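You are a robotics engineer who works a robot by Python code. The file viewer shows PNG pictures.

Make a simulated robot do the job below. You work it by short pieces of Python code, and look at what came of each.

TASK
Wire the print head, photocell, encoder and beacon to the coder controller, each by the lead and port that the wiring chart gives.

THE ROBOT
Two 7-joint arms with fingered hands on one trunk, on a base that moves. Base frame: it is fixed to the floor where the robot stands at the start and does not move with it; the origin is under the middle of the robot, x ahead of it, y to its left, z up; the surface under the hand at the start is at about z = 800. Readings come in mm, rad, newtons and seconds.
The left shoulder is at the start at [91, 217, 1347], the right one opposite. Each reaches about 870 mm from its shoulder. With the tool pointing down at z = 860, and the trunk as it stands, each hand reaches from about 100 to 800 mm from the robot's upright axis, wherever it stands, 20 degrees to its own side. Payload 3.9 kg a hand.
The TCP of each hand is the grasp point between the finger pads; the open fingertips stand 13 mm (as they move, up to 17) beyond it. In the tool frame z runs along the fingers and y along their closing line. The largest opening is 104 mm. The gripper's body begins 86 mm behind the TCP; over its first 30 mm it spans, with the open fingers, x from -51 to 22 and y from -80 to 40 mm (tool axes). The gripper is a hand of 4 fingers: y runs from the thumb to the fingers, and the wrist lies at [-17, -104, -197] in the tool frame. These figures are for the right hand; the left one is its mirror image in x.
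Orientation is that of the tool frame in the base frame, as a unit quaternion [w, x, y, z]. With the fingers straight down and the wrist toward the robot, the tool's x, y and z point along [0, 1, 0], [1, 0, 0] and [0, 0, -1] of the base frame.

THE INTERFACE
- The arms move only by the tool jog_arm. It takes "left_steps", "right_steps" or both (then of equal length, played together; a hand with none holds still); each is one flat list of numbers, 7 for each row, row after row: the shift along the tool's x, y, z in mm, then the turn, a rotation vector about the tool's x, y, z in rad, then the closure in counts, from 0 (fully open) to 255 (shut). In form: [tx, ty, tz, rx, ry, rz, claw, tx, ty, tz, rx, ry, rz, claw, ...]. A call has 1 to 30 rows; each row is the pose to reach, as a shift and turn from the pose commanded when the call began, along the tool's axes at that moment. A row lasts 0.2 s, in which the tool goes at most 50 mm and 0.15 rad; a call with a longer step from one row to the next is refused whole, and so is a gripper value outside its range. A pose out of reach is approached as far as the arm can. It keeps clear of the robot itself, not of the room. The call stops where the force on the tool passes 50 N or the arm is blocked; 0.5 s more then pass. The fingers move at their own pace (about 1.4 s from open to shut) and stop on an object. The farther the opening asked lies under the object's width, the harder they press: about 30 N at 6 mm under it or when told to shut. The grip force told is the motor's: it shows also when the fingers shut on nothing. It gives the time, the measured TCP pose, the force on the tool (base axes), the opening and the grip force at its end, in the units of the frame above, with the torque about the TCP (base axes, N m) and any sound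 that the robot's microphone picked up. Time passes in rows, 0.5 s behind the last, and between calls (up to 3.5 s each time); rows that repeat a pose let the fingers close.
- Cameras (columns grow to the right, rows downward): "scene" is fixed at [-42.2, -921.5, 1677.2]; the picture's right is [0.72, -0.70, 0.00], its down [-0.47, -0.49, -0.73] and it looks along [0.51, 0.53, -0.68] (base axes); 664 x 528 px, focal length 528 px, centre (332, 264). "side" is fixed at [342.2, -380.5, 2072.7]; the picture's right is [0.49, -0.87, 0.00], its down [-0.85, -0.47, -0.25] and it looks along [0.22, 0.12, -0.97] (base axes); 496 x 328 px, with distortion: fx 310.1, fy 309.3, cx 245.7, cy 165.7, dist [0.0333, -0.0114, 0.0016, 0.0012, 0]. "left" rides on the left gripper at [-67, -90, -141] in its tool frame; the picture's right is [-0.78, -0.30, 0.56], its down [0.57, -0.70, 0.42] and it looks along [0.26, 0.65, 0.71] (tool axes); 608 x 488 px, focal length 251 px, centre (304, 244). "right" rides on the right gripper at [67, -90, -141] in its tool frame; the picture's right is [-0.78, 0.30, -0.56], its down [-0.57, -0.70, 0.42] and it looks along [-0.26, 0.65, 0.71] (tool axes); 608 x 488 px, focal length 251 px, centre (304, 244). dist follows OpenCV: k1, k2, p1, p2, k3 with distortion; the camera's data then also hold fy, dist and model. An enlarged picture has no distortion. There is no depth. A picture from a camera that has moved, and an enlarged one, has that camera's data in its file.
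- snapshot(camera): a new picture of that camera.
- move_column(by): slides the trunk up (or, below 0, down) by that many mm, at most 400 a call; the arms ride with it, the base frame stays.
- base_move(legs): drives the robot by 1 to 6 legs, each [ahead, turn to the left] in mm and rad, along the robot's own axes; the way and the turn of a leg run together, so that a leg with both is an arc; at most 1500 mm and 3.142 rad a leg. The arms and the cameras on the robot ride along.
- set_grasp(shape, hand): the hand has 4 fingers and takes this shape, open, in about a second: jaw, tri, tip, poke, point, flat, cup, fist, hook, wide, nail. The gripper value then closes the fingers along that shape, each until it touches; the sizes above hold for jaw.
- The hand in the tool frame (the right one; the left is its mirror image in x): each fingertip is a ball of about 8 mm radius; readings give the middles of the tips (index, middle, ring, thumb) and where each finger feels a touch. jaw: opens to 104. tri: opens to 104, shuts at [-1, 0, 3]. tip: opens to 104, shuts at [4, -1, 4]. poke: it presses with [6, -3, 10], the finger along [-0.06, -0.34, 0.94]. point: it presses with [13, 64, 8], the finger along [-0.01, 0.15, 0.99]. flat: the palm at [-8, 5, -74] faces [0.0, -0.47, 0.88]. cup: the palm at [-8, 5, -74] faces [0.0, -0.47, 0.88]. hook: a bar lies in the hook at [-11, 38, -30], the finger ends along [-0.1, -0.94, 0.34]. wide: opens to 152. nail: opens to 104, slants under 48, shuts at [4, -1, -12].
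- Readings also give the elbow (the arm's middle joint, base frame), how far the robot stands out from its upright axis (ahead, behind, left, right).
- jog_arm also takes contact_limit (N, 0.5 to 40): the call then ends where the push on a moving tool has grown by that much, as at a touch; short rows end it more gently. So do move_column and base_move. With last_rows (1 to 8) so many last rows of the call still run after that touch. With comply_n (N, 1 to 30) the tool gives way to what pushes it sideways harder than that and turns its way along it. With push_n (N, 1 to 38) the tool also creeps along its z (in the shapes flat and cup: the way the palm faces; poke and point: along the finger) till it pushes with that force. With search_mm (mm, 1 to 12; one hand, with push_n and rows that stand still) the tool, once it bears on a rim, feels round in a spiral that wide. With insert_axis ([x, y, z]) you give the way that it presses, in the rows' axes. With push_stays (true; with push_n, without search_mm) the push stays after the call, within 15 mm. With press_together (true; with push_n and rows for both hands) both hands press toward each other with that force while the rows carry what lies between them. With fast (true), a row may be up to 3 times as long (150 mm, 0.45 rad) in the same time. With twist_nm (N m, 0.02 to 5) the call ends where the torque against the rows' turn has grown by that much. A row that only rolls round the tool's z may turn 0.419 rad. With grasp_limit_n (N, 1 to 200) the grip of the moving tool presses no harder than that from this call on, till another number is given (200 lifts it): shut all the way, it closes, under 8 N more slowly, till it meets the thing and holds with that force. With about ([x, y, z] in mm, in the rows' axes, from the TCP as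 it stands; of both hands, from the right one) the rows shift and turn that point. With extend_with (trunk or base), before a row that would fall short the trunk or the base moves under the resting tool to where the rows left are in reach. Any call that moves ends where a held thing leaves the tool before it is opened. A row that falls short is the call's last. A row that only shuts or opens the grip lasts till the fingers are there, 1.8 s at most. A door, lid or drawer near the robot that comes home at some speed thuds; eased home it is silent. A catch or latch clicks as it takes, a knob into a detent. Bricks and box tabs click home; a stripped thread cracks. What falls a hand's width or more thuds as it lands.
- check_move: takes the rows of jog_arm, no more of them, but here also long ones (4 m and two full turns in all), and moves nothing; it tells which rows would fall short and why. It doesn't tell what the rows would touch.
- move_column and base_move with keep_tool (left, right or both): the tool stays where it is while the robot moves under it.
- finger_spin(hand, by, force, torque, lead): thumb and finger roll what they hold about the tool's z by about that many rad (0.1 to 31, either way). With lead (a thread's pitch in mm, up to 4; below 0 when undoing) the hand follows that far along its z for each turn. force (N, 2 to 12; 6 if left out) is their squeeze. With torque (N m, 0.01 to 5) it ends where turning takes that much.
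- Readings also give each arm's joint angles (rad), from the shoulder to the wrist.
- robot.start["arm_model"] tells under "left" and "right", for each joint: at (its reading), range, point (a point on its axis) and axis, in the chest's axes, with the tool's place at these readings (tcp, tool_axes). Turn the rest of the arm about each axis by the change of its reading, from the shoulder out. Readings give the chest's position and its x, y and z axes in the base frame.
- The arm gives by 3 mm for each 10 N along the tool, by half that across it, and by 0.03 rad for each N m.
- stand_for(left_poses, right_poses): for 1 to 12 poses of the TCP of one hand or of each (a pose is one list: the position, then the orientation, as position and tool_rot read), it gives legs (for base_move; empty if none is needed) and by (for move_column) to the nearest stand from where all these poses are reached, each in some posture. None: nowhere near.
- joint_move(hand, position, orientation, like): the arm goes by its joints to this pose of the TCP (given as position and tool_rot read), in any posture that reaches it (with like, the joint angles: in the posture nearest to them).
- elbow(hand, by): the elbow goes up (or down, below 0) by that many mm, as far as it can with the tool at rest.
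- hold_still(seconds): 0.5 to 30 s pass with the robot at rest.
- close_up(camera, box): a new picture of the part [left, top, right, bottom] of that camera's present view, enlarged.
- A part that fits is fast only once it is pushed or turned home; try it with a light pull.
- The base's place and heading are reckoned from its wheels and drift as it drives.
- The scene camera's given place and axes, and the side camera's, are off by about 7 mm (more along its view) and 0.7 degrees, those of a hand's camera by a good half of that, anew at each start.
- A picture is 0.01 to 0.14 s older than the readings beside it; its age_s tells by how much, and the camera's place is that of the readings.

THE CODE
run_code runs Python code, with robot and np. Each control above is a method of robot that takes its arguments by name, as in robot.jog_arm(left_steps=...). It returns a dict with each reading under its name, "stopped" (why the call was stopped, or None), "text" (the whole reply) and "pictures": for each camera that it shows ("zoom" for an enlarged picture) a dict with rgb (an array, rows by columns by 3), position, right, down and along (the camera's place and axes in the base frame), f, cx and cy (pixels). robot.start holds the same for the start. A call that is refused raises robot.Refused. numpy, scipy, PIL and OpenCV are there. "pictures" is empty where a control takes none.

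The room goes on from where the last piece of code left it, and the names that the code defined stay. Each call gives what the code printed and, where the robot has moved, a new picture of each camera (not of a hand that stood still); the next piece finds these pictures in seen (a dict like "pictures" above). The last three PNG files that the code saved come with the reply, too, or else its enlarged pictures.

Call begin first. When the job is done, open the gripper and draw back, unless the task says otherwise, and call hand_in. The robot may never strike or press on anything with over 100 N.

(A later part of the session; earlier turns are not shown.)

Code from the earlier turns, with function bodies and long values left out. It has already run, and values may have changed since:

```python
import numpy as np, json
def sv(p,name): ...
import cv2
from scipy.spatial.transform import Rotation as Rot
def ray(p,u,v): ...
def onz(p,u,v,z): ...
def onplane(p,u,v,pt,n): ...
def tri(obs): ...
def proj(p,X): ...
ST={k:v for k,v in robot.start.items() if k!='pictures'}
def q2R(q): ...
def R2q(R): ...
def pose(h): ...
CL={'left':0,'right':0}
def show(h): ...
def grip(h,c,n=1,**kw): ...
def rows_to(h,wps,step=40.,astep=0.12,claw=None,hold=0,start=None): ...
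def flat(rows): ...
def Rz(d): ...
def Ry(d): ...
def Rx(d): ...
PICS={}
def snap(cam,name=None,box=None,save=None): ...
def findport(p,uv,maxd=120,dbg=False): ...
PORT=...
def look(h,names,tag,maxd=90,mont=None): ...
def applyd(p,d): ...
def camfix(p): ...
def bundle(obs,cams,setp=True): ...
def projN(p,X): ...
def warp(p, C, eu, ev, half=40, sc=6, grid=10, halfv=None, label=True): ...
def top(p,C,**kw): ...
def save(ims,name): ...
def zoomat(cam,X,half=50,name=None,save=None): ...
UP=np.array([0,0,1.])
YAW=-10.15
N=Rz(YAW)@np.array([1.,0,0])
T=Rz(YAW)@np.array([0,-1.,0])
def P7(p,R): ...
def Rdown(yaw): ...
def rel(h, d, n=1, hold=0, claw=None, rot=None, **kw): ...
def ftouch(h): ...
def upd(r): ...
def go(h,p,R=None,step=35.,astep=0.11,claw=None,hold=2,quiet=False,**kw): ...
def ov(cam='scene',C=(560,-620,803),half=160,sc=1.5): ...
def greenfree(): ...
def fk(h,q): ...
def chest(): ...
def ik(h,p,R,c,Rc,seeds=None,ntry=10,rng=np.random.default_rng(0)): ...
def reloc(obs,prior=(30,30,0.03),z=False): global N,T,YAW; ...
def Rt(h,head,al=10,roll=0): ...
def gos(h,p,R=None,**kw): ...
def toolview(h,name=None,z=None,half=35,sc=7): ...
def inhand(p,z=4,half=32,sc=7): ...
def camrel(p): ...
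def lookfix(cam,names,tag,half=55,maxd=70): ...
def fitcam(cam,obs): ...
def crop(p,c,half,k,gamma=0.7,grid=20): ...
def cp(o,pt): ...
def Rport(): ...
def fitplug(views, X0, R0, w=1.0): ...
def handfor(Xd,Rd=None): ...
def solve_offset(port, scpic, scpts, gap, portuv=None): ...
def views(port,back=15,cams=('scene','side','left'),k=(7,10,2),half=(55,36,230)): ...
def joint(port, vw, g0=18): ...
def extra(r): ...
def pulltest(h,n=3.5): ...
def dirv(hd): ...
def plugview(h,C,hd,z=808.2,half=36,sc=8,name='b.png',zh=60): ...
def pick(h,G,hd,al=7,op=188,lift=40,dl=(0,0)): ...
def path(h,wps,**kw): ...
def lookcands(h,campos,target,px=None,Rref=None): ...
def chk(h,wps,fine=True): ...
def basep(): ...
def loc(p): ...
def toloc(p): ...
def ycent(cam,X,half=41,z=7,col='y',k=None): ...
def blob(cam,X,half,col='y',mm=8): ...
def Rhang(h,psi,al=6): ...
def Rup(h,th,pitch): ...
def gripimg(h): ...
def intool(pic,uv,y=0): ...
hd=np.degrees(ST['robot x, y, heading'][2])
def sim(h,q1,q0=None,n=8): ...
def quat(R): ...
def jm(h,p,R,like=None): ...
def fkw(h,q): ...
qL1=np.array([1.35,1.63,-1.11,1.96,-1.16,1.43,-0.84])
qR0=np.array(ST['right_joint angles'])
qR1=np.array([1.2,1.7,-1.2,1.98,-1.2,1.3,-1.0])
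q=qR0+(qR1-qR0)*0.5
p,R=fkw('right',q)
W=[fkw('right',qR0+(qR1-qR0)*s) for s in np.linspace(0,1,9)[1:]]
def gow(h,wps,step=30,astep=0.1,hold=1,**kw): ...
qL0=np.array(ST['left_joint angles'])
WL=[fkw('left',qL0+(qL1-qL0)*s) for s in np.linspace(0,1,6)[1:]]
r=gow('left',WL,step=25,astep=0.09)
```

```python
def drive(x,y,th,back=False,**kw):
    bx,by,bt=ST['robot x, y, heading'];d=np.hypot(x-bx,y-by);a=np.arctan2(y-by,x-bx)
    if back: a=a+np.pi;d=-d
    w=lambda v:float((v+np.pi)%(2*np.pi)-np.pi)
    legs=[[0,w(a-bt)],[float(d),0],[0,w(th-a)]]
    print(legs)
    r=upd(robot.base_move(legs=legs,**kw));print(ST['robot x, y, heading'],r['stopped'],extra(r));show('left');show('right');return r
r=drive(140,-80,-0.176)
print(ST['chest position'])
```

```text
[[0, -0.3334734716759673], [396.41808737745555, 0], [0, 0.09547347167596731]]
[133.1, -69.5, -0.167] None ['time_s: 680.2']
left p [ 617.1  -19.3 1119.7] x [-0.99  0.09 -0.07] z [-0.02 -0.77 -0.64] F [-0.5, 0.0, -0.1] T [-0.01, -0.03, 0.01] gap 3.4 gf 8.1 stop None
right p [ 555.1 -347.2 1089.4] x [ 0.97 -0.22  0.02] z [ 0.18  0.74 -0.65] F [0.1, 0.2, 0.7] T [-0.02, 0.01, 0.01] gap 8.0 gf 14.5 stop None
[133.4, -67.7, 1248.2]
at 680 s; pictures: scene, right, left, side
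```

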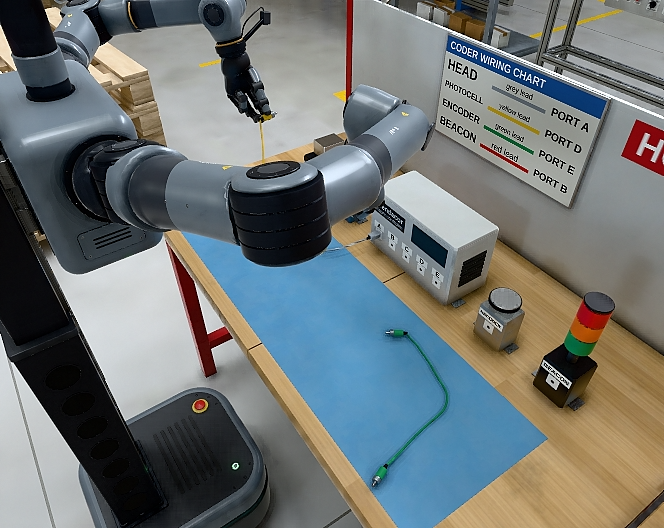

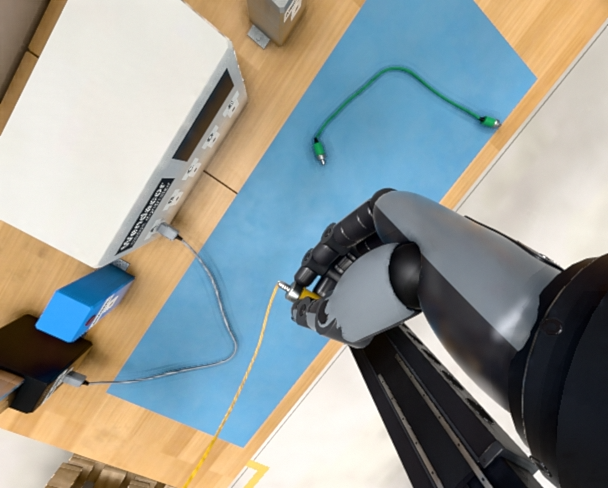

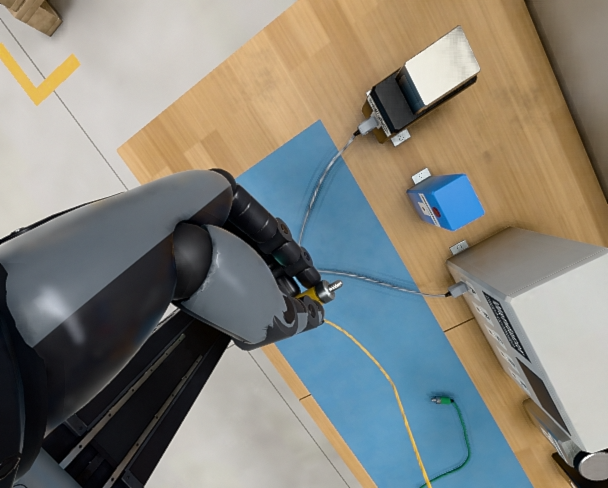

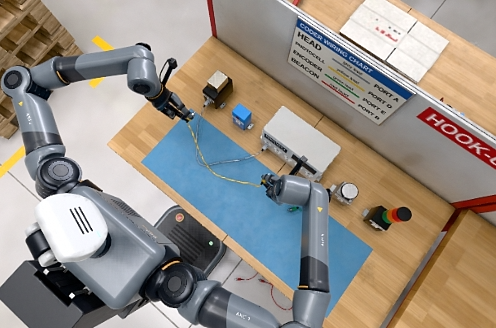

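```python
def go2(L,Rr,step=25,astep=0.09,hold=2,**kw):
    n=max(len(rows_to('left',[L],step,astep)),len(rows_to('right',[Rr],step,astep)))
    out={}
    for h,(p,R) in(('left',L),('right',Rr)):
        p0,R0=pose(h);rv=Rot.from_matrix(R0.T@R).as_rotvec()
        rows=[list(R0.T@(np.array(p)-p0)*i/n)+list(rv*i/n)+[CL[h]] for i in range(1,n+1)];rows+=[rows[-1]]*hold
        out[h+'_steps']=flat(rows)
    t=robot.check_move(**out)['text']
    if not t.startswith('every'): raise RuntimeError(t)
    r=upd(robot.jog_arm(**out,**kw));show('left');show('right');print(extra(r));return r
r=go2((PORT['photo']-N*100+UP*50,Rt('left',YAW,6,50)),(PORT['D']-N*100+UP*50,Rt('right',YAW,6,45)))
print(PORT.keys())
OBS=[]
look('left',['photo','B','C','D','E'],'l1');look('right',['photo','B','C','D','E','enc'],'r1')
reloc(OBS)
```

```text
left p [666.4 -93.6 899. ] x [-0.99  0.09 -0.07] z [-0.03 -0.77 -0.64] F [-0.3, 0.2, -0.2] T [-0.02, 0.0, 0.06] gap 3.4 gf 8.4 stop None
right p [ 615.  -403.4  901.4] x [ 0.97 -0.25  0.08] z [ 0.23  0.68 -0.7 ] F [-0.6, -0.8, -0.3] T [-0.02, 0.01, -0.02] gap 8.0 gf 15.3 stop None
['time_s: 685.3']
dict_keys(['head', 'photo', 'A', 'E', 'enc', 'bea', 'B', 'C', 'D'])
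l1 {'photo': array([15.6, 24.9]), 'B': array([-13.8,  13.1]), 'C': array([-20.1,  10.5])}
r1 {'B': array([ 17.3, -29.6]), 'C': array([ 20.7, -28.3]), 'D': array([ 22.2, -24.1]), 'E': array([ 25.2, -21.3])}
shift [-3.26  0.54] yaw -10.24 [('l1', 'photo', [-0.3, -0.1]), ('l1', 'B', [4.0, 1.6]), ('l1', 'C', [5.6, 2.3]), ('r1', 'B', [0.2, 2.1]), ('r1', 'C', [-0.1, 1.8]), ('r1', 'D', [-0.0, 1.1]), ('r1', 'E', [-0.2, 0.8])]
at 685 s; pictures: scene, right, left, side, 948_zoom.png, 949_zoom.png, 950_zoom.png
```

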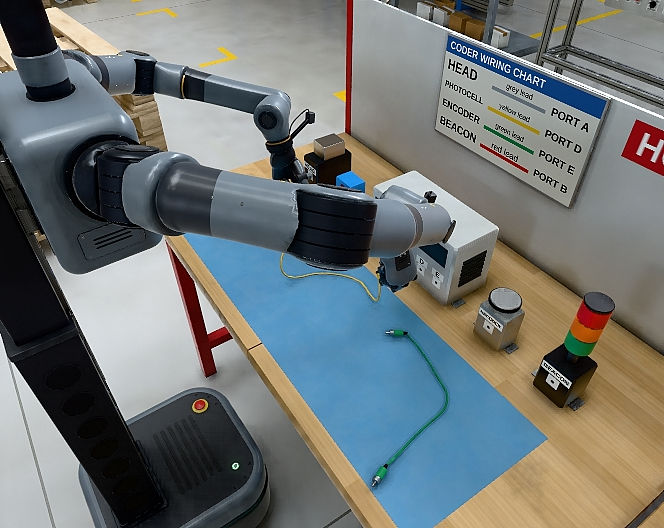

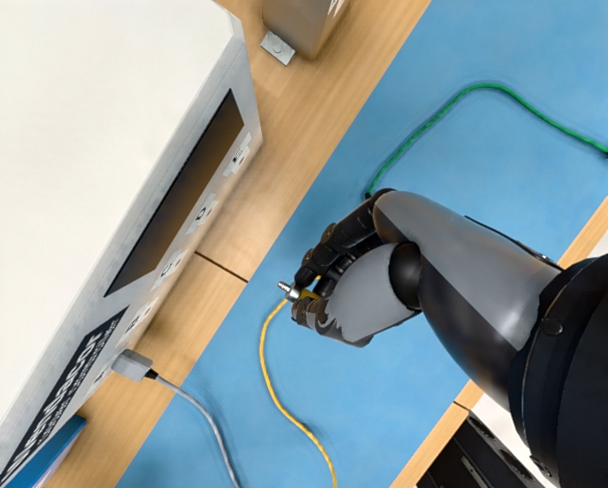

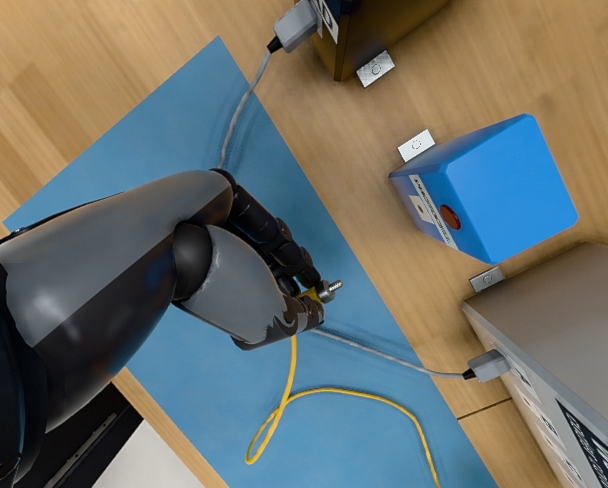

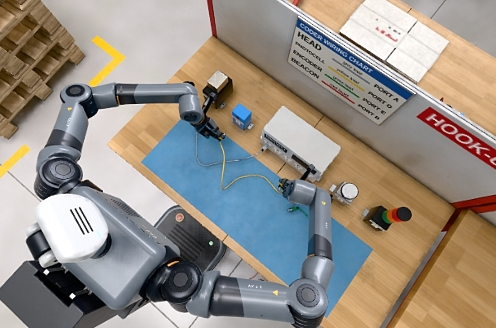

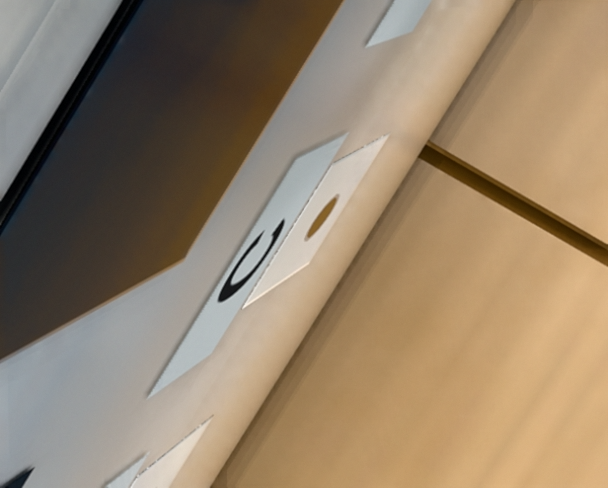

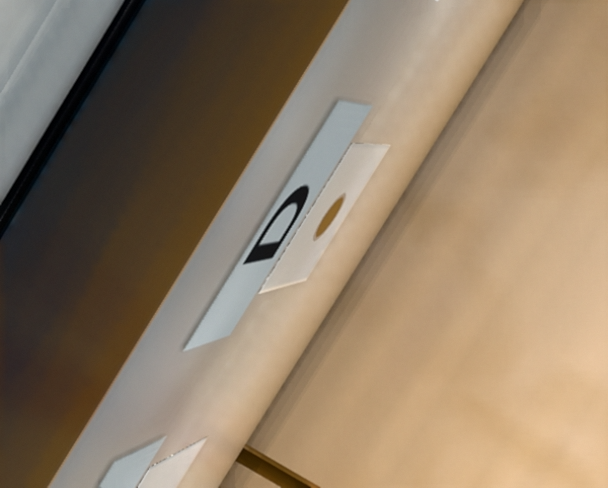

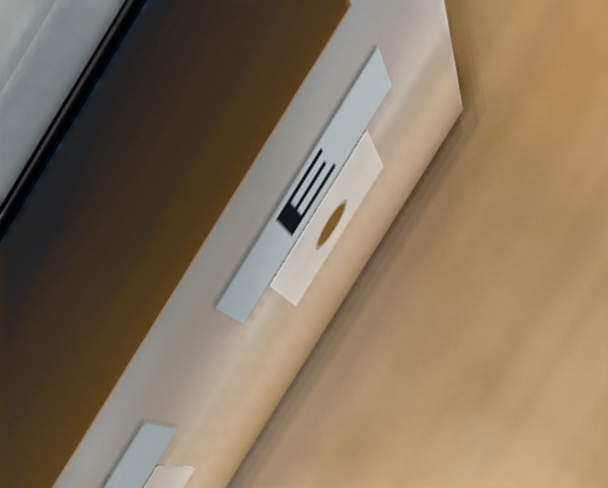

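```python
gl=gripimg('left');gr=gripimg('right')
def gridim(p,step=50):
    im=p['rgb'].copy();H,W=im.shape[:2]
    for x in range(0,W,step): cv2.line(im,(x,0),(x,8),(255,0,0),1);cv2.putText(im,str(x),(x+2,20),0,0.35,(255,0,0),1)
    for y in range(0,H,step): cv2.line(im,(0,y),(8,y),(255,0,0),1);cv2.putText(im,str(y),(10,y+4),0,0.35,(255,0,0),1)
    return im
save([gridim(gl)],'a.png');save([gridim(gr)],'b.png')
print(ST['left_touch'],ST['right_touch'],ST['left_fingertips'],ST['right_fingertips'],ST['right_elbow'])
```

```text
[[-7.1, 2.2, 6.3], [11.9, 3.0, 7.4], None, [-0.1, -10.1, 5.9]] [[7.7, 7.6, 5.3], [-10.6, 5.8, 5.2], None, [-0.9, -5.3, 5.1]] [[-7.3, 6.9, 3.5], [10.2, 7.7, 3.9], [30.5, -4.0, -65.4], [0.3, -15.7, 2.9]] [[7.8, 12.1, 3.7], [-11.0, 12.0, 4.2], [-30.2, -3.9, -63.9], [0.1, -11.7, 3.6]] [291.2, -572.0, 1286.6]
at 685 s; pictures: a.png, b.png
```

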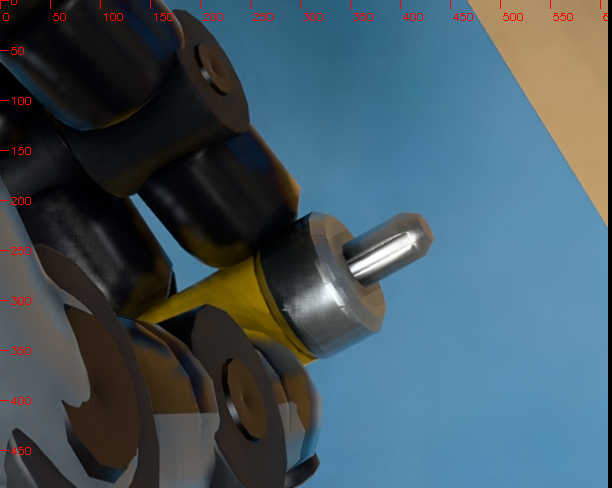

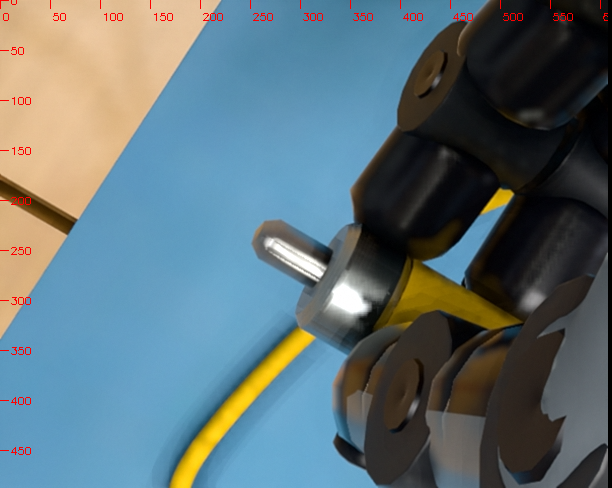

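```python
tl=intool(gl,(409,237),-3.9);cl=intool(gl,(348,272),-3.9);tr_=intool(gr,(275,243),0.2);cr=intool(gr,(328,274),0.2)
print(tl,cl,tr_,cr)
print((tl-cl),np.degrees(np.arctan2((tl-cl)[2],-(tl-cl)[0])),(tr_-cr),np.degrees(np.arctan2((tr_-cr)[2],(tr_-cr)[0])))
r=upd(robot.elbow(hand='right',by=-110));print(ST['right_elbow'],ST['right_joint angles']);show('right')
Rl=Rt('left',YAW,6,50)
r=gos('left',PORT['photo']-N*25-Rl@tl,Rl,step=15)
r=rel('left',N*10,2,hold=2)
O=views('photo',cams=('scene','side','left'))
```

```text
[-23.5   -3.9    6.41] [-15.88  -3.9    5.55] [18.71  0.2  14.24] [10.97  0.2  13.44]
[-7.62  0.    0.86] 6.441718400272719 [7.74 0.   0.81] 5.952819828066746
[253.6, -575.2, 1180.1] [0.572, 1.251, -0.773, 1.609, -1.716, 1.237, -1.1]
right p [ 615.4 -403.7  901.2] x [ 0.97 -0.25  0.08] z [ 0.23  0.68 -0.7 ] F [1.2, 0.0, -0.3] T [0.0, 0.02, 0.01] gap 7.9 gf 14.5 stop None
left p [ 721.1 -101.8  851.2] x [-0.99  0.1  -0.07] z [-0.04 -0.77 -0.64] F [0.2, 0.1, -0.7] T [0.01, -0.01, -0.03] gap 4.9 gf 7.9 stop None
left p [ 731.6 -104.3  852.3] x [-0.99  0.1  -0.07] z [-0.04 -0.77 -0.64] F [0.2, 0.5, -0.5] T [0.01, 0.02, -0.01] gap 4.9 gf 8.0 stop None
    left_mean force: [-0.13, -0.03, -0.26]
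    left_touch: [[-6.8, 1.6, 6.1], [12.1, 2.7, 5.6], -, [-0.4, -11.0, 5.8]]
{'scene': (274, 219, 7), 'side': (209, 133, 10), 'left': (74, 60, 2)}
at 690 s; pictures: scene, left, side, a.png, b.png, c.png
```

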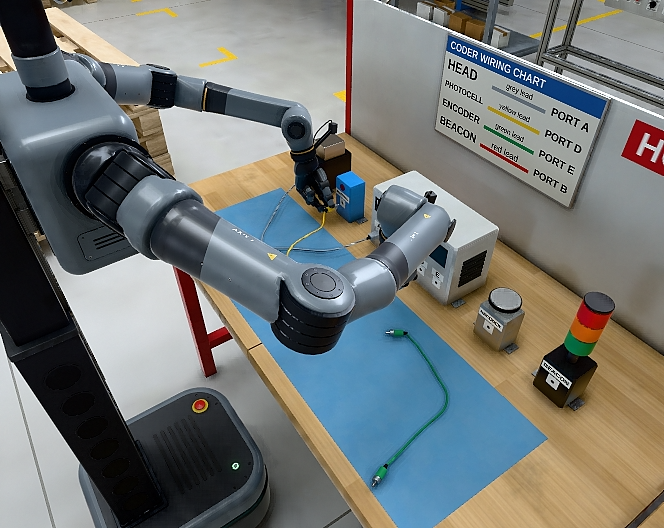

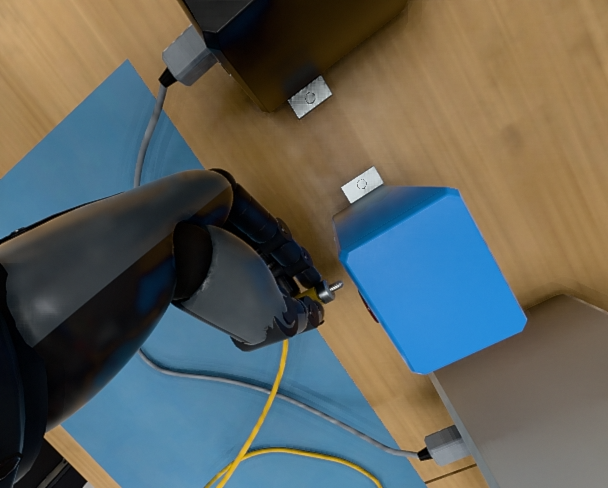

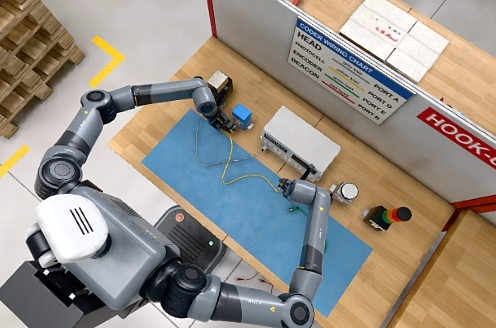

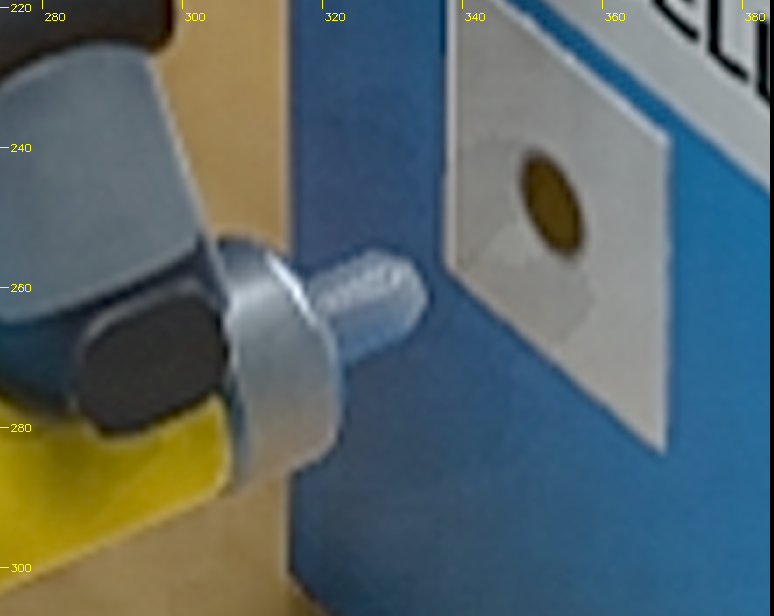

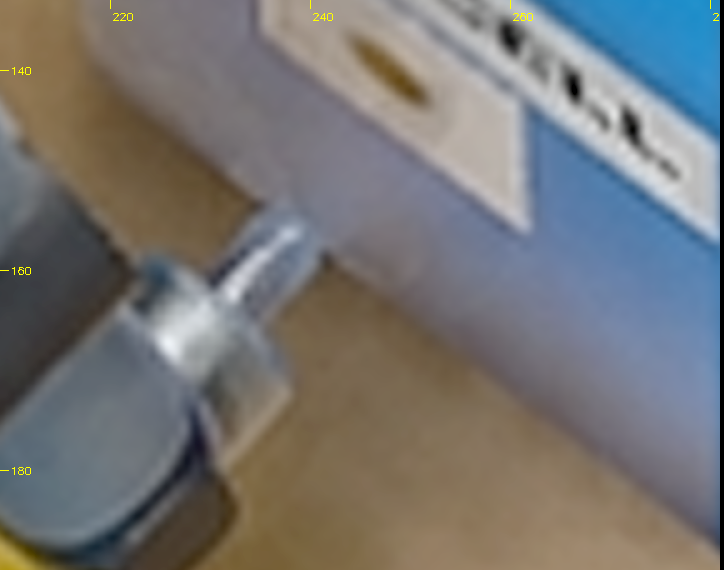

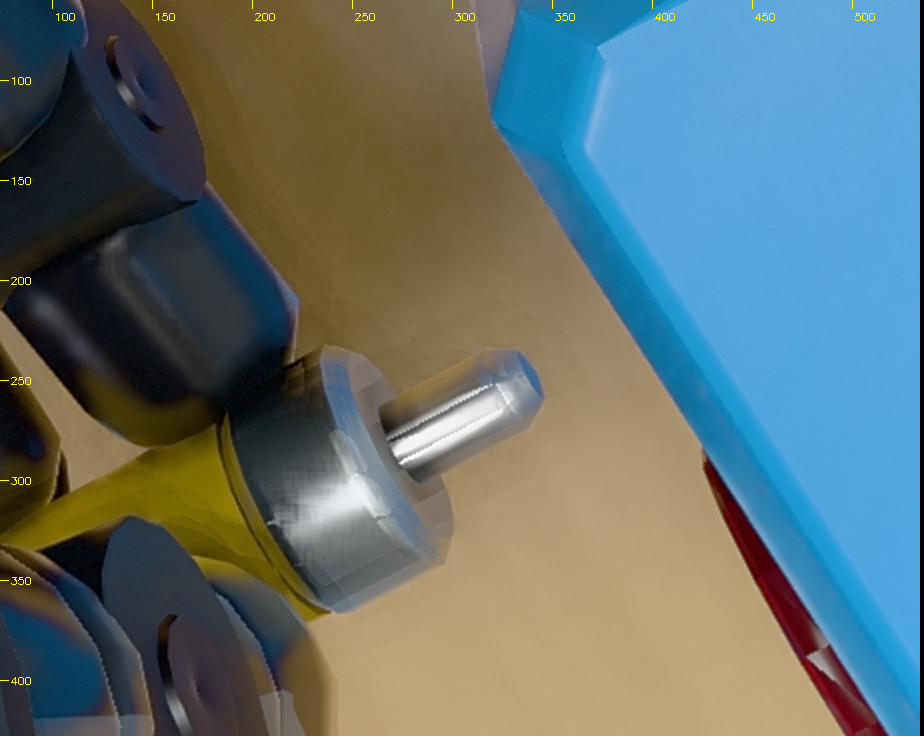

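```python
def pinoff(port,O,sc,sd,extra_=[]):
    vw=[(PICS['scene'],[((0,0,0),cp(O['scene'],sc[0]))],[((0,0,0),cp(O['scene'],sc[1]))],0.3),
        (PICS['side'],[((0,0,0),cp(O['side'],sd[0]))],[((0,0,0),cp(O['side'],sd[1]))],0.5)]+extra_
    return joint(port,vw)
x=pinoff('photo',O,((552,203),(381,296)),((391,70),(285,240)))
p,R=pose('left');print('kin',Rport().T@(p+R@tl-PORT['photo']))
```

```text
ahead,left,up [-14.66  -2.52   0.39] res [-0.  0.  0. -0.]
kin [-12.48  -1.13   2.12]
at 690 s; pictures: none, as the robot has not moved
```

```python
def mv(h,a,l=0,u=0,n=2,hold=2,**kw): return rel(h,N*a-T*l+UP*u,n,hold=hold,**kw)
r=mv('left',9,2.5,-0.4)
O=views('photo',back=8,cams=('scene','side'))
```

```text
left p [ 740.  -101.8  851.3] x [-0.99  0.1  -0.07] z [-0.04 -0.77 -0.64] F [0.0, -0.1, -0.2] T [-0.02, 0.02, 0.06] gap 4.9 gf 8.0 stop None
    left_mean force: [0.28, 0.24, -0.34]
    left_touch: [[-6.8, 2.1, 5.4], [12.1, 2.2, 5.5], -, [-0.1, -11.4, 6.2]]
{'scene': (275, 220, 7), 'side': (209, 131, 10)}
at 691 s; pictures: scene, left, side, a.png, b.png
```

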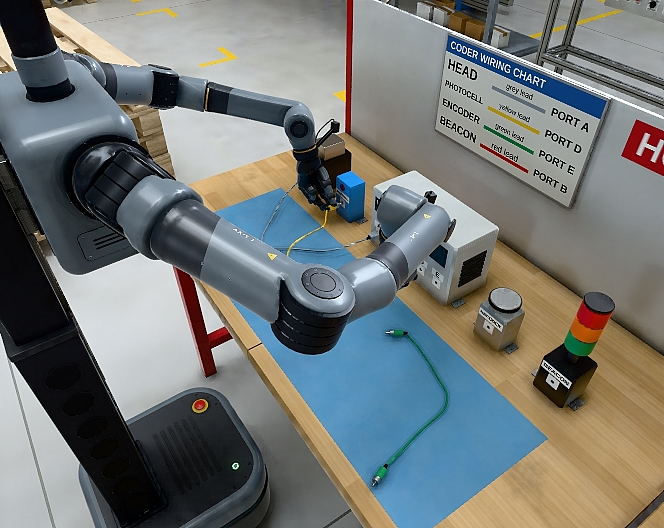

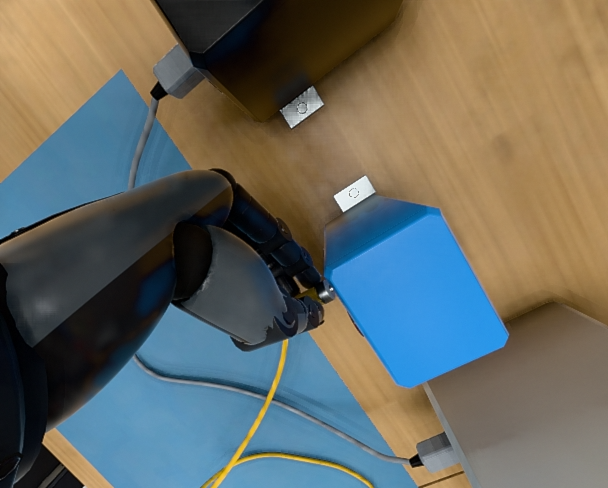

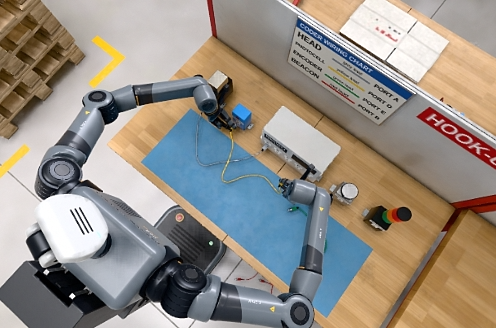

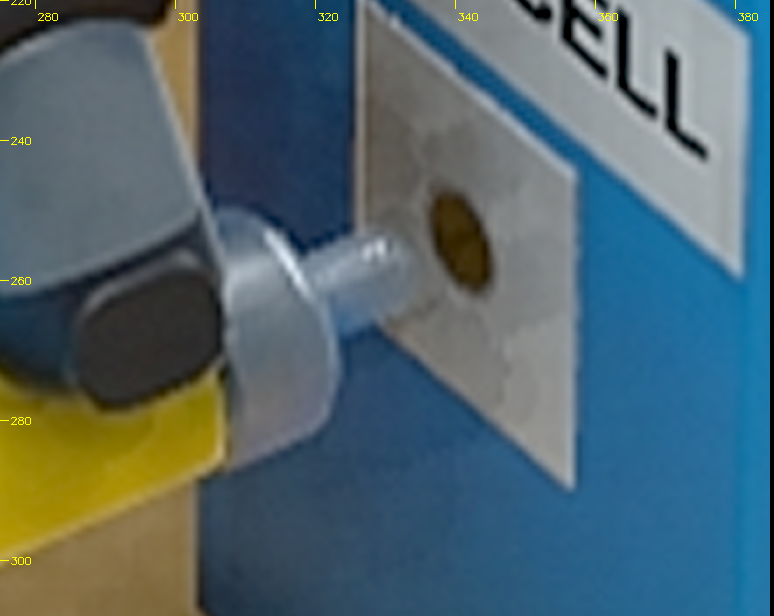

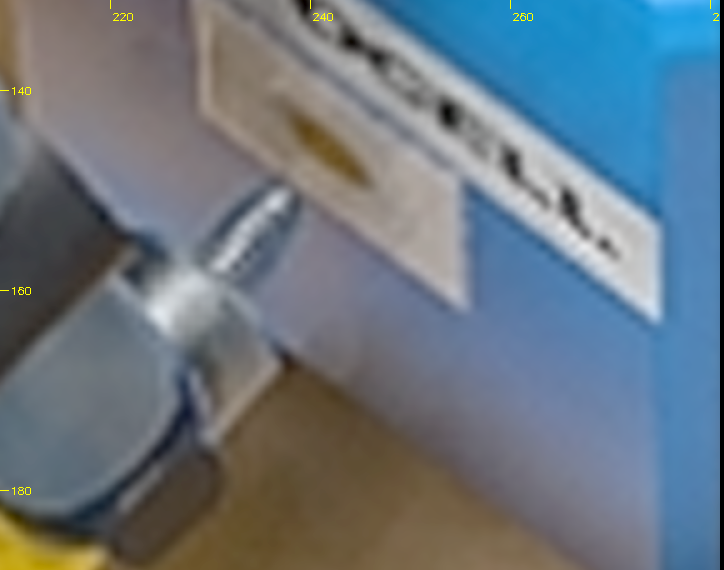

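```python
x=pinoff('photo',O,((461,240),(378,272)),((331,149),(273,211)))
r=mv('left',1,-x[1],-x[2],n=1,hold=1)
p0=pose('left')[0];a0=x[0]+1
r=mv('left',12,n=12,hold=2,contact_limit=3)
print('tip centre depth',a0+(pose('left')[0]-p0)@N,extra(r))
O=views('photo',back=8,cams=('scene','side'))
```

```text
ahead,left,up [-6.16  0.18 -0.05] res [-0.  0.  0. -0.]
left p [ 742.8 -102.7  850.8] x [-0.99  0.1  -0.06] z [-0.04 -0.77 -0.64] F [0.0, 1.1, -0.6] T [-0.02, 0.0, -0.03] gap 4.9 gf 8.1 stop None
    left_touch: [[-7.0, 2.2, 6.2], [12.0, 2.1, 5.9], -, [-0.4, -10.7, 6.5]]
left p [ 746.1 -104.8  850.8] x [-0.99  0.1  -0.07] z [-0.04 -0.77 -0.64] F [-0.5, 0.4, 0.0] T [-0.02, -0.02, 0.02] gap 0.2 gf 0.0 stop stopped in row 6 (left hand): the held thing left the tool; the commanded pose is now the measured one
tip centre depth -1.5418013737762442 ['time_s: 692.7', 'stopped in row 6 (left hand): the held thing left the tool; the commanded pose is now the measured one']
{'scene': (275, 220, 7), 'side': (209, 131, 10)}
at 693 s; pictures: scene, left, side, a.png, b.png
```

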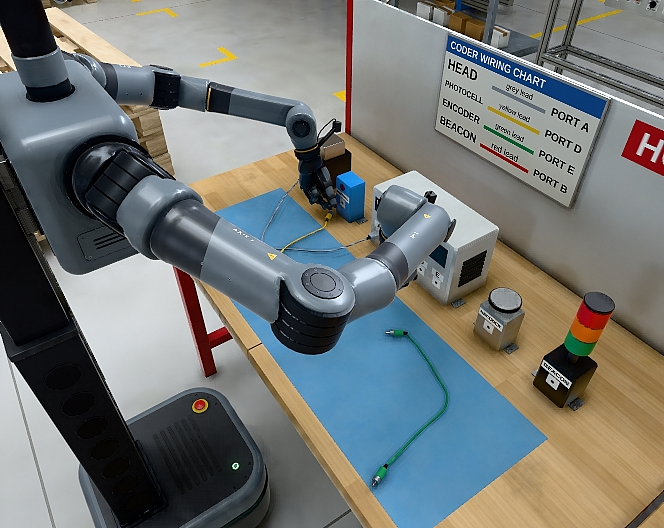

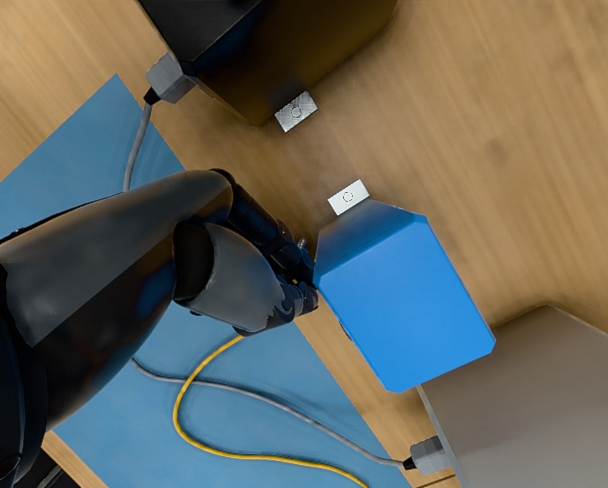

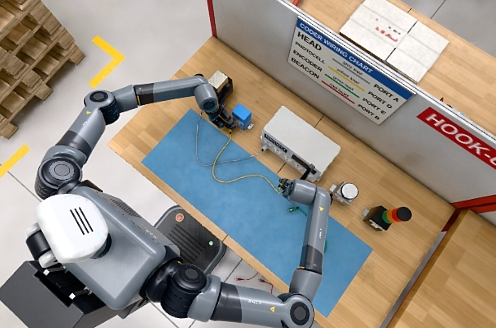

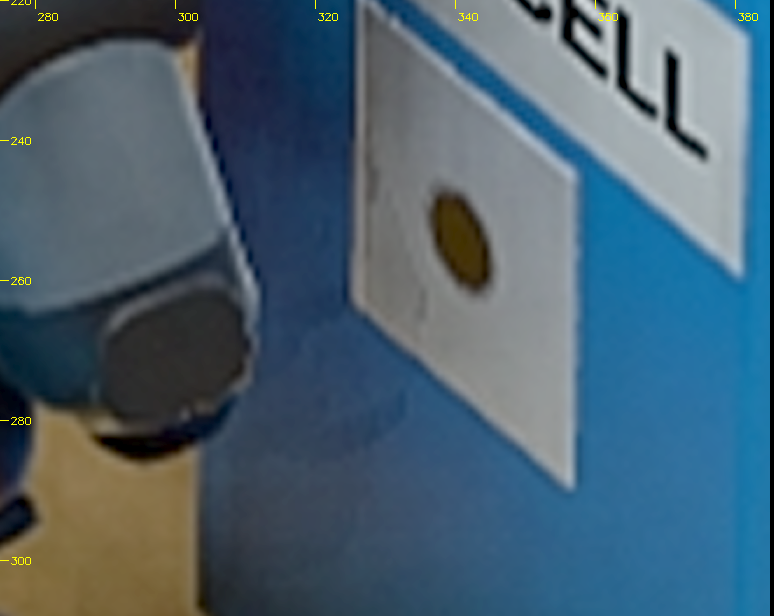

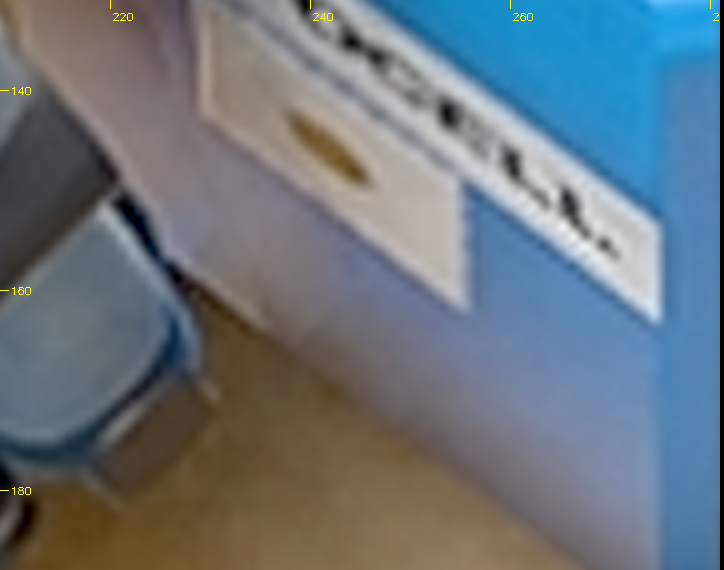

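```python
r=mv('left',-60,20,110,n=5,hold=1)
Rr=Rt('right',YAW,6,45)
tr0=np.array([22.,0.2,7])
r=gos('right',PORT['D']-N*30-Rr@tr0,Rr,step=20)
r=mv('right',10)
O=views('D',cams=('scene','side','right'))
```

```text
left p [687.9 -74.1 960.4] x [-0.99  0.1  -0.07] z [-0.04 -0.77 -0.64] F [-0.2, -0.7, -0.4] T [-0.01, 0.0, -0.03] gap 0.2 gf 8.3 stop None
right p [ 657.8 -416.6  855.6] x [ 0.97 -0.25  0.08] z [ 0.23  0.68 -0.7 ] F [-0.8, -0.2, -0.4] T [0.01, 0.0, 0.02] gap 7.9 gf 15.1 stop None
right p [ 669.2 -418.   854.9] x [ 0.97 -0.25  0.08] z [ 0.23  0.68 -0.7 ] F [-0.2, -0.7, 0.4] T [-0.02, 0.02, 0.01] gap 7.9 gf 15.5 stop None
    right_mean force: [0.38, 0.06, 0.09]
    right_touch: [[7.6, 7.4, 7.3], [-10.8, 5.2, 5.3], -, [-1.2, -6.6, 4.9]]
{'scene': (278, 218, 7), 'side': (211, 131, 10), 'right': (74, 60, 2)}
at 700 s; pictures: scene, right, left, side, a.png, b.png, c.png
```

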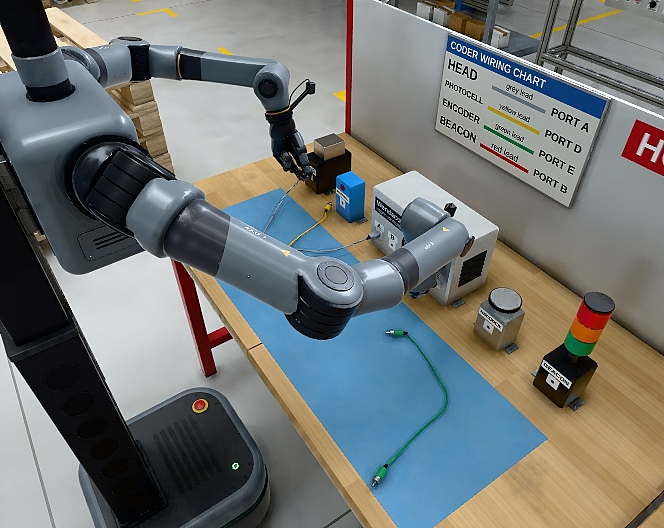

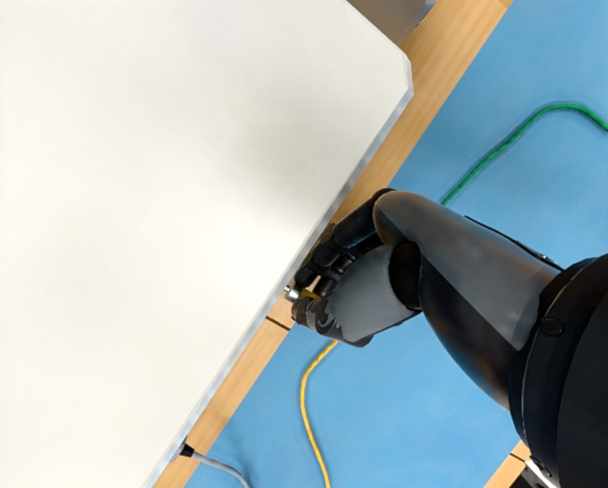

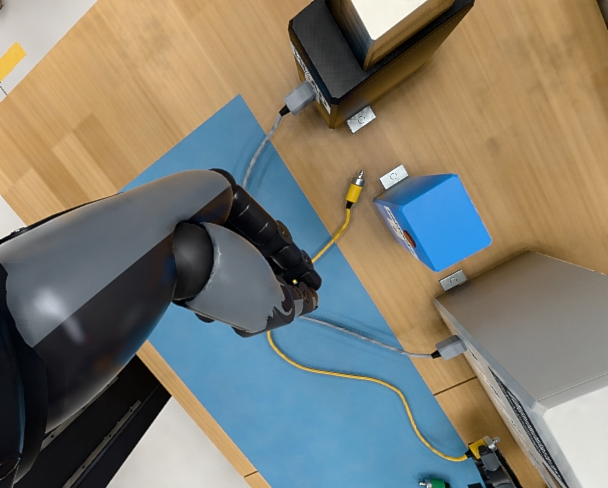

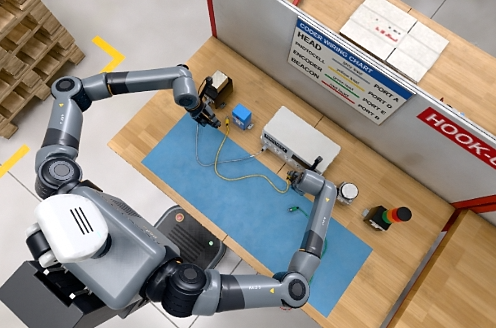

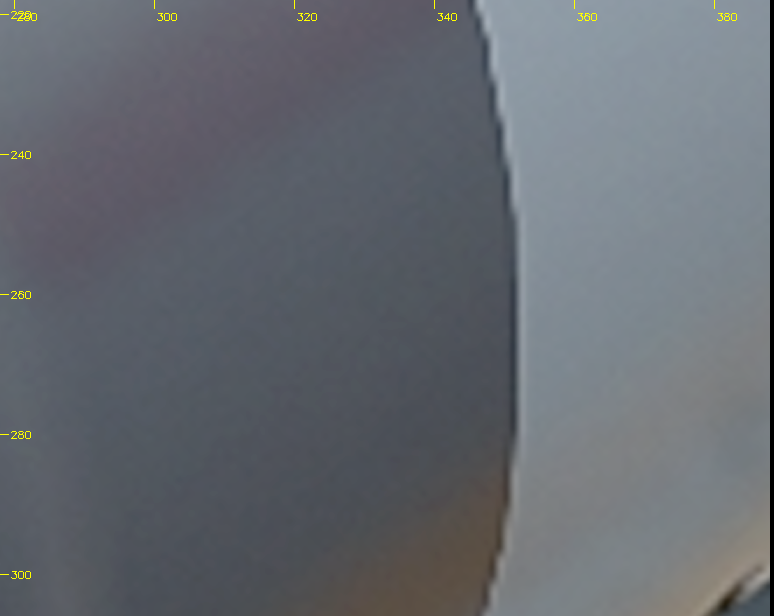

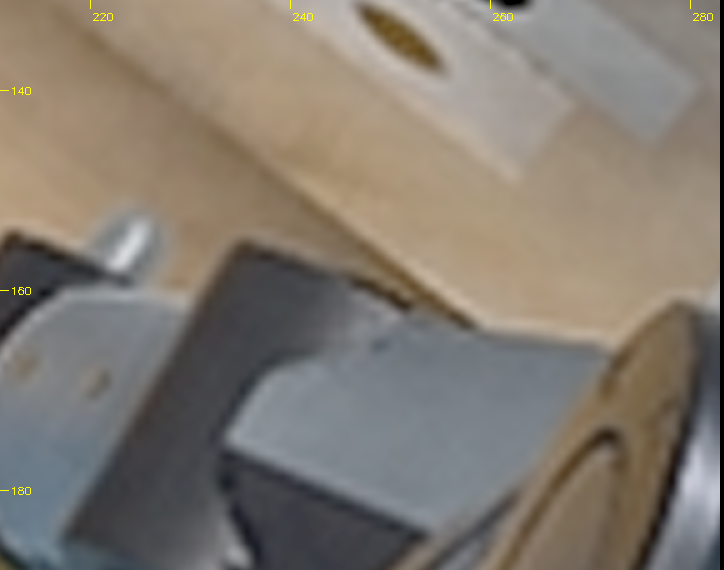

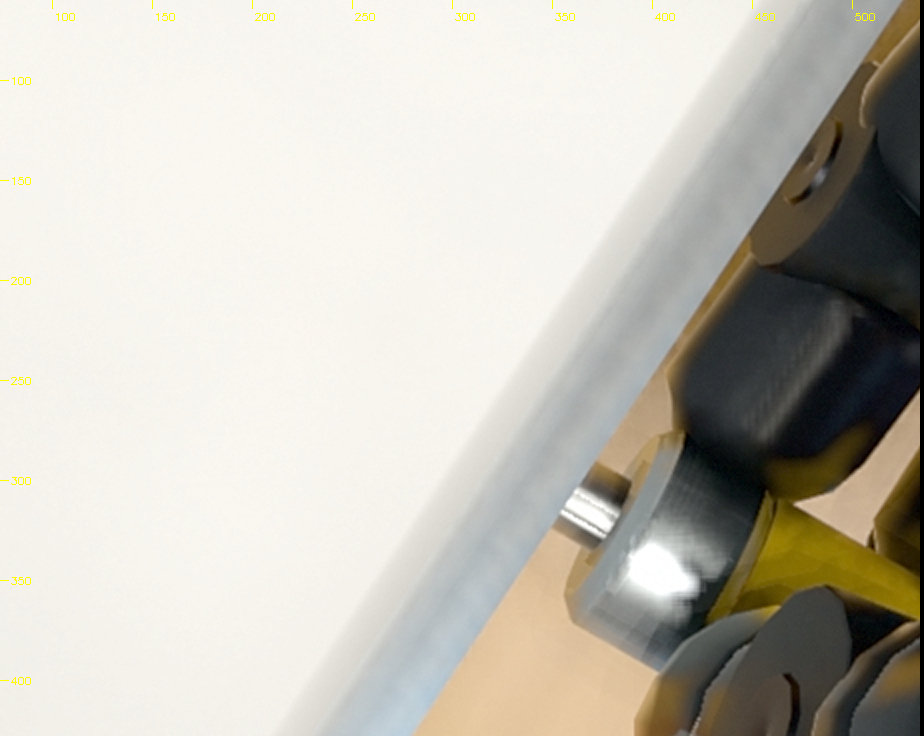

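```python
CAMT={'left':(np.array([-67,-90,-141.]),np.array([[-0.78,-0.30,0.56],[0.57,-0.70,0.42],[0.26,0.65,0.71]]).T),
      'right':(np.array([67,-90,-141.]),np.array([[-0.78,0.30,-0.56],[-0.57,-0.70,0.42],[-0.26,0.65,0.71]]).T)}
def viewpose(h,R,X,uv,dist):
    c,Rc=CAMT[h];d=R@Rc@np.array([(uv[0]-304)/251,(uv[1]-244)/251,1]);d/=np.linalg.norm(d)
    cam=np.array(X)-d*dist;return cam-R@c,cam
def pf(p,port='D'): return (Rport().T@(np.array(p)-PORT[port])).round()
for th in(-40,-60,-80):
  for pit in(0,20,35):
    R=Rup('left',YAW+th,pit)
    for uv in((440,240),(430,330)):
        p,cam=viewpose('left',R,PORT['D'],uv,340)
        print(th,pit,uv,'tcp',pf(p),'cam',pf(cam),chk('left',[(p,R)])[:60])
```

```text
-40 0 (440, 240) tcp [ 31. 129. 160.] cam [-81. 135. 301.] every row is in reach
-40 0 (430, 330) tcp [ 42.  28. 190.] cam [-70.  34. 331.] left hand would fall short: row 22 (row 22: joint 7 at its e
-40 20 (440, 240) tcp [ -8. 162. 130.] cam [-153.  196.  232.] every row is in reach
-40 20 (430, 330) tcp [ -8.  70. 183.] cam [-153.  104.  285.] every row is in reach
-40 35 (440, 240) tcp [-31. 181.  97.] cam [-193.  229.  161.] every row is in reach
-40 35 (430, 330) tcp [-43. 100. 164.] cam [-205.  148.  228.] every row is in reach
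-60 0 (440, 240) tcp [ 73. 110. 160.] cam [-30. 155. 301.] left hand would fall short: row 20, 21, 22, 23, 24, 25 (row 
-60 0 (430, 330) tcp [ 49.  12. 190.] cam [-54.  56. 331.] left hand would fall short: row 21, 22, 23, 24, 25 (row 21: 
-60 20 (440, 240) tcp [ 47. 155. 130.] cam [-77. 236. 232.] left hand would fall short: row 21, 22, 23, 24, 25 (row 21: 
-60 20 (430, 330) tcp [ 16.  69. 183.] cam [-108.  150.  285.] left hand would fall short: row 23, 24, 25 (row 23: joint 7 
-60 35 (440, 240) tcp [ 32. 181.  97.] cam [-103.  281.  161.] every row is in reach
-60 35 (430, 330) tcp [ -7. 108. 164.] cam [-142.  209.  228.] every row is in reach
-80 0 (440, 240) tcp [106.  79. 160.] cam [ 25. 156. 301.] left hand would fall short: row 19, 20, 21, 22, 23, 24, 25, 
-80 0 (430, 330) tcp [ 50.  -6. 190.] cam [-31.  71. 331.] left hand would fall short: row 20, 21, 22, 23, 24, 25, 26, 
-80 20 (440, 240) tcp [ 97. 129. 130.] cam [  8. 248. 232.] left hand would fall short: row 19, 20, 21, 22, 23, 24, 25, 
-80 20 (430, 330) tcp [ 39.  59. 183.] cam [-50. 178. 285.] left hand would fall short: row 21, 22, 23, 24, 25, 26, 27, 
-80 35 (440, 240) tcp [ 92. 159.  97.] cam [ -1. 299. 161.] left hand would fall short: row 18, 19, 20, 21, 22, 23, 24, 
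-80 35 (430, 330) tcp [ 31. 104. 164.] cam [-62. 245. 228.] every row is in reach
at 700 s; pictures: scene, side
```

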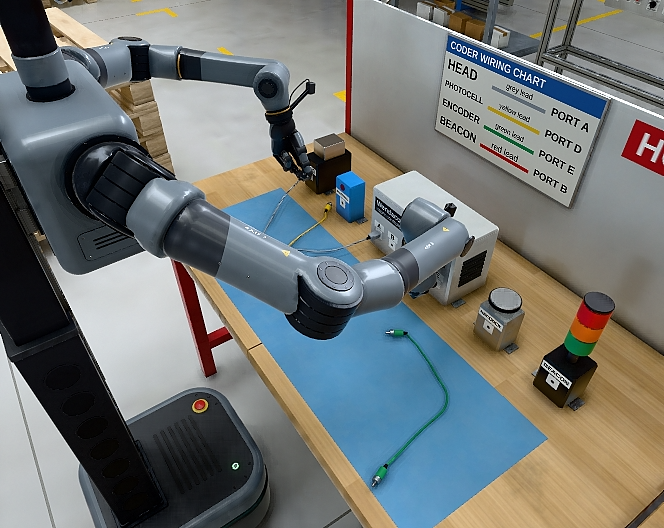

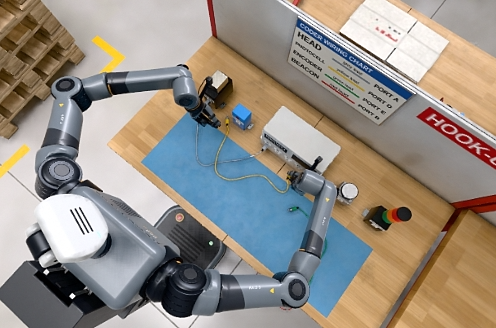

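```python
best=[]
for th in(-30,-40,-50,-60):
  for pit in(25,35,45,55):
    R=Rup('left',YAW+th,pit)
    for uv in((380,220),(420,200),(380,150),(440,240),(350,200)):
        p,cam=viewpose('left',R,PORT['D'],uv,400)
        a,c=pf(p),pf(cam)
        if a[0]<-55 and a[2]>30 and c[2]>40:
            best.append((np.hypot(c[0],c[2])/c[1],th,pit,uv,a,c))
best.sort(key=lambda b:b[0])
for b in best[:8]:
    R=Rup('left',YAW+b[1],b[2]);p,cam=viewpose('left',R,PORT['D'],b[3],400);print(b,chk('left',[(p,R)])[:60])
```

```text
(np.float64(0.7487815623564725), -60, 25, (350, 200), array([-64., 232.,  53.]), array([-193.,  320.,  142.])) every row is in reach
(np.float64(0.893210178134642), -50, 35, (380, 220), array([-84., 223.,  62.]), array([-235.,  298.,  125.])) every row is in reach
(np.float64(0.8979379206528846), -40, 55, (440, 240), array([-90., 241.,  52.]), array([-261.,  298.,   59.])) left hand would fall short: row 15, 16, 17, 18, 19, 20, 21, 
(np.float64(0.9305146393109429), -40, 35, (420, 200), array([-76., 245.,  69.]), array([-238.,  293.,  133.])) every row is in reach
(np.float64(0.9692425375778958), -40, 45, (440, 240), array([-80., 233.,  90.]), array([-248.,  287.,  126.])) left hand would fall short: row 16, 17, 18, 19, 20, 21 (row 
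(np.float64(1.0041724231523923), -50, 25, (350, 200), array([-103.,  217.,   53.]), array([-245.,  282.,  142.])) every row is in reach
(np.float64(1.0388710002719226), -50, 25, (380, 220), array([-75., 212., 100.]), array([-217.,  277.,  189.])) every row is in reach
(np.float64(1.0581818181818181), -40, 25, (420, 200), array([-64., 235., 105.]), array([-216.,  275.,  195.])) every row is in reach
at 700 s; pictures: scene, side
```

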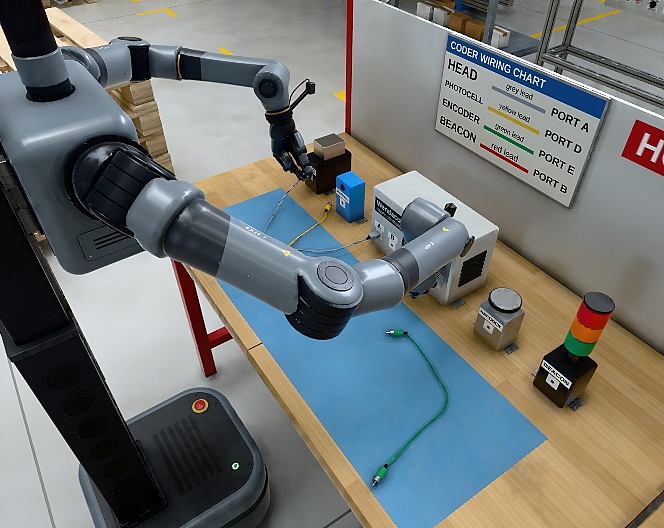

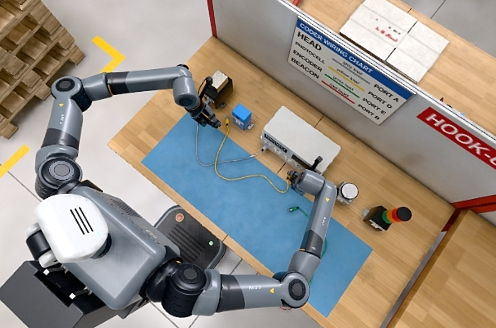

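```python
R=Rup('left',YAW-52,32);p,cam=viewpose('left',R,PORT['D'],(370,215),400);print(pf(p),pf(cam))
r=gos('left',p,R,step=30,astep=0.12)
def views2(port,cams,back=10):
    O={};ims=[]
    for cam in cams:
        X=PORT[port]-N*back
        p=zoomat(cam,X,{'scene':55,'side':41}.get(cam,50),cam)
        k,hh={'scene':(7,55),'side':(10,36)}.get(cam,(3,125))
        im,o=crop(p,proj(camfix(p),X),hh,k,grid=20 if k>3 else 50);O[cam]=o;ims.append(im)
    for im,nm in zip(ims,'abc'): save([im],nm+'.png')
    print(O);return O
def pinoff(port,O,**kw):
    sg={'scene':0.3,'side':0.5,'left':0.2,'right':0.2}
    return joint(port,[(PICS[c],[((0,0,0),cp(O[c],v[0]))],[((0,0,0),cp(O[c],v[1]))],sg[c]) for c,v in kw.items()])
O=views2('D',('left','side'))
```

```text
[-84. 223.  59.] [-229.  300.  131.]
left p [ 670.1 -188.1  911.6] x [0.88 0.47 0.  ] z [ 0.25 -0.47 -0.85] F [-0.1, -0.2, -0.3] T [-0.03, 0.03, 0.0] gap 0.2 gf 7.6 stop None
{'left': (177, 144, 3), 'side': (210, 131, 10)}
at 705 s; pictures: scene, left, side, a.png, b.png
```

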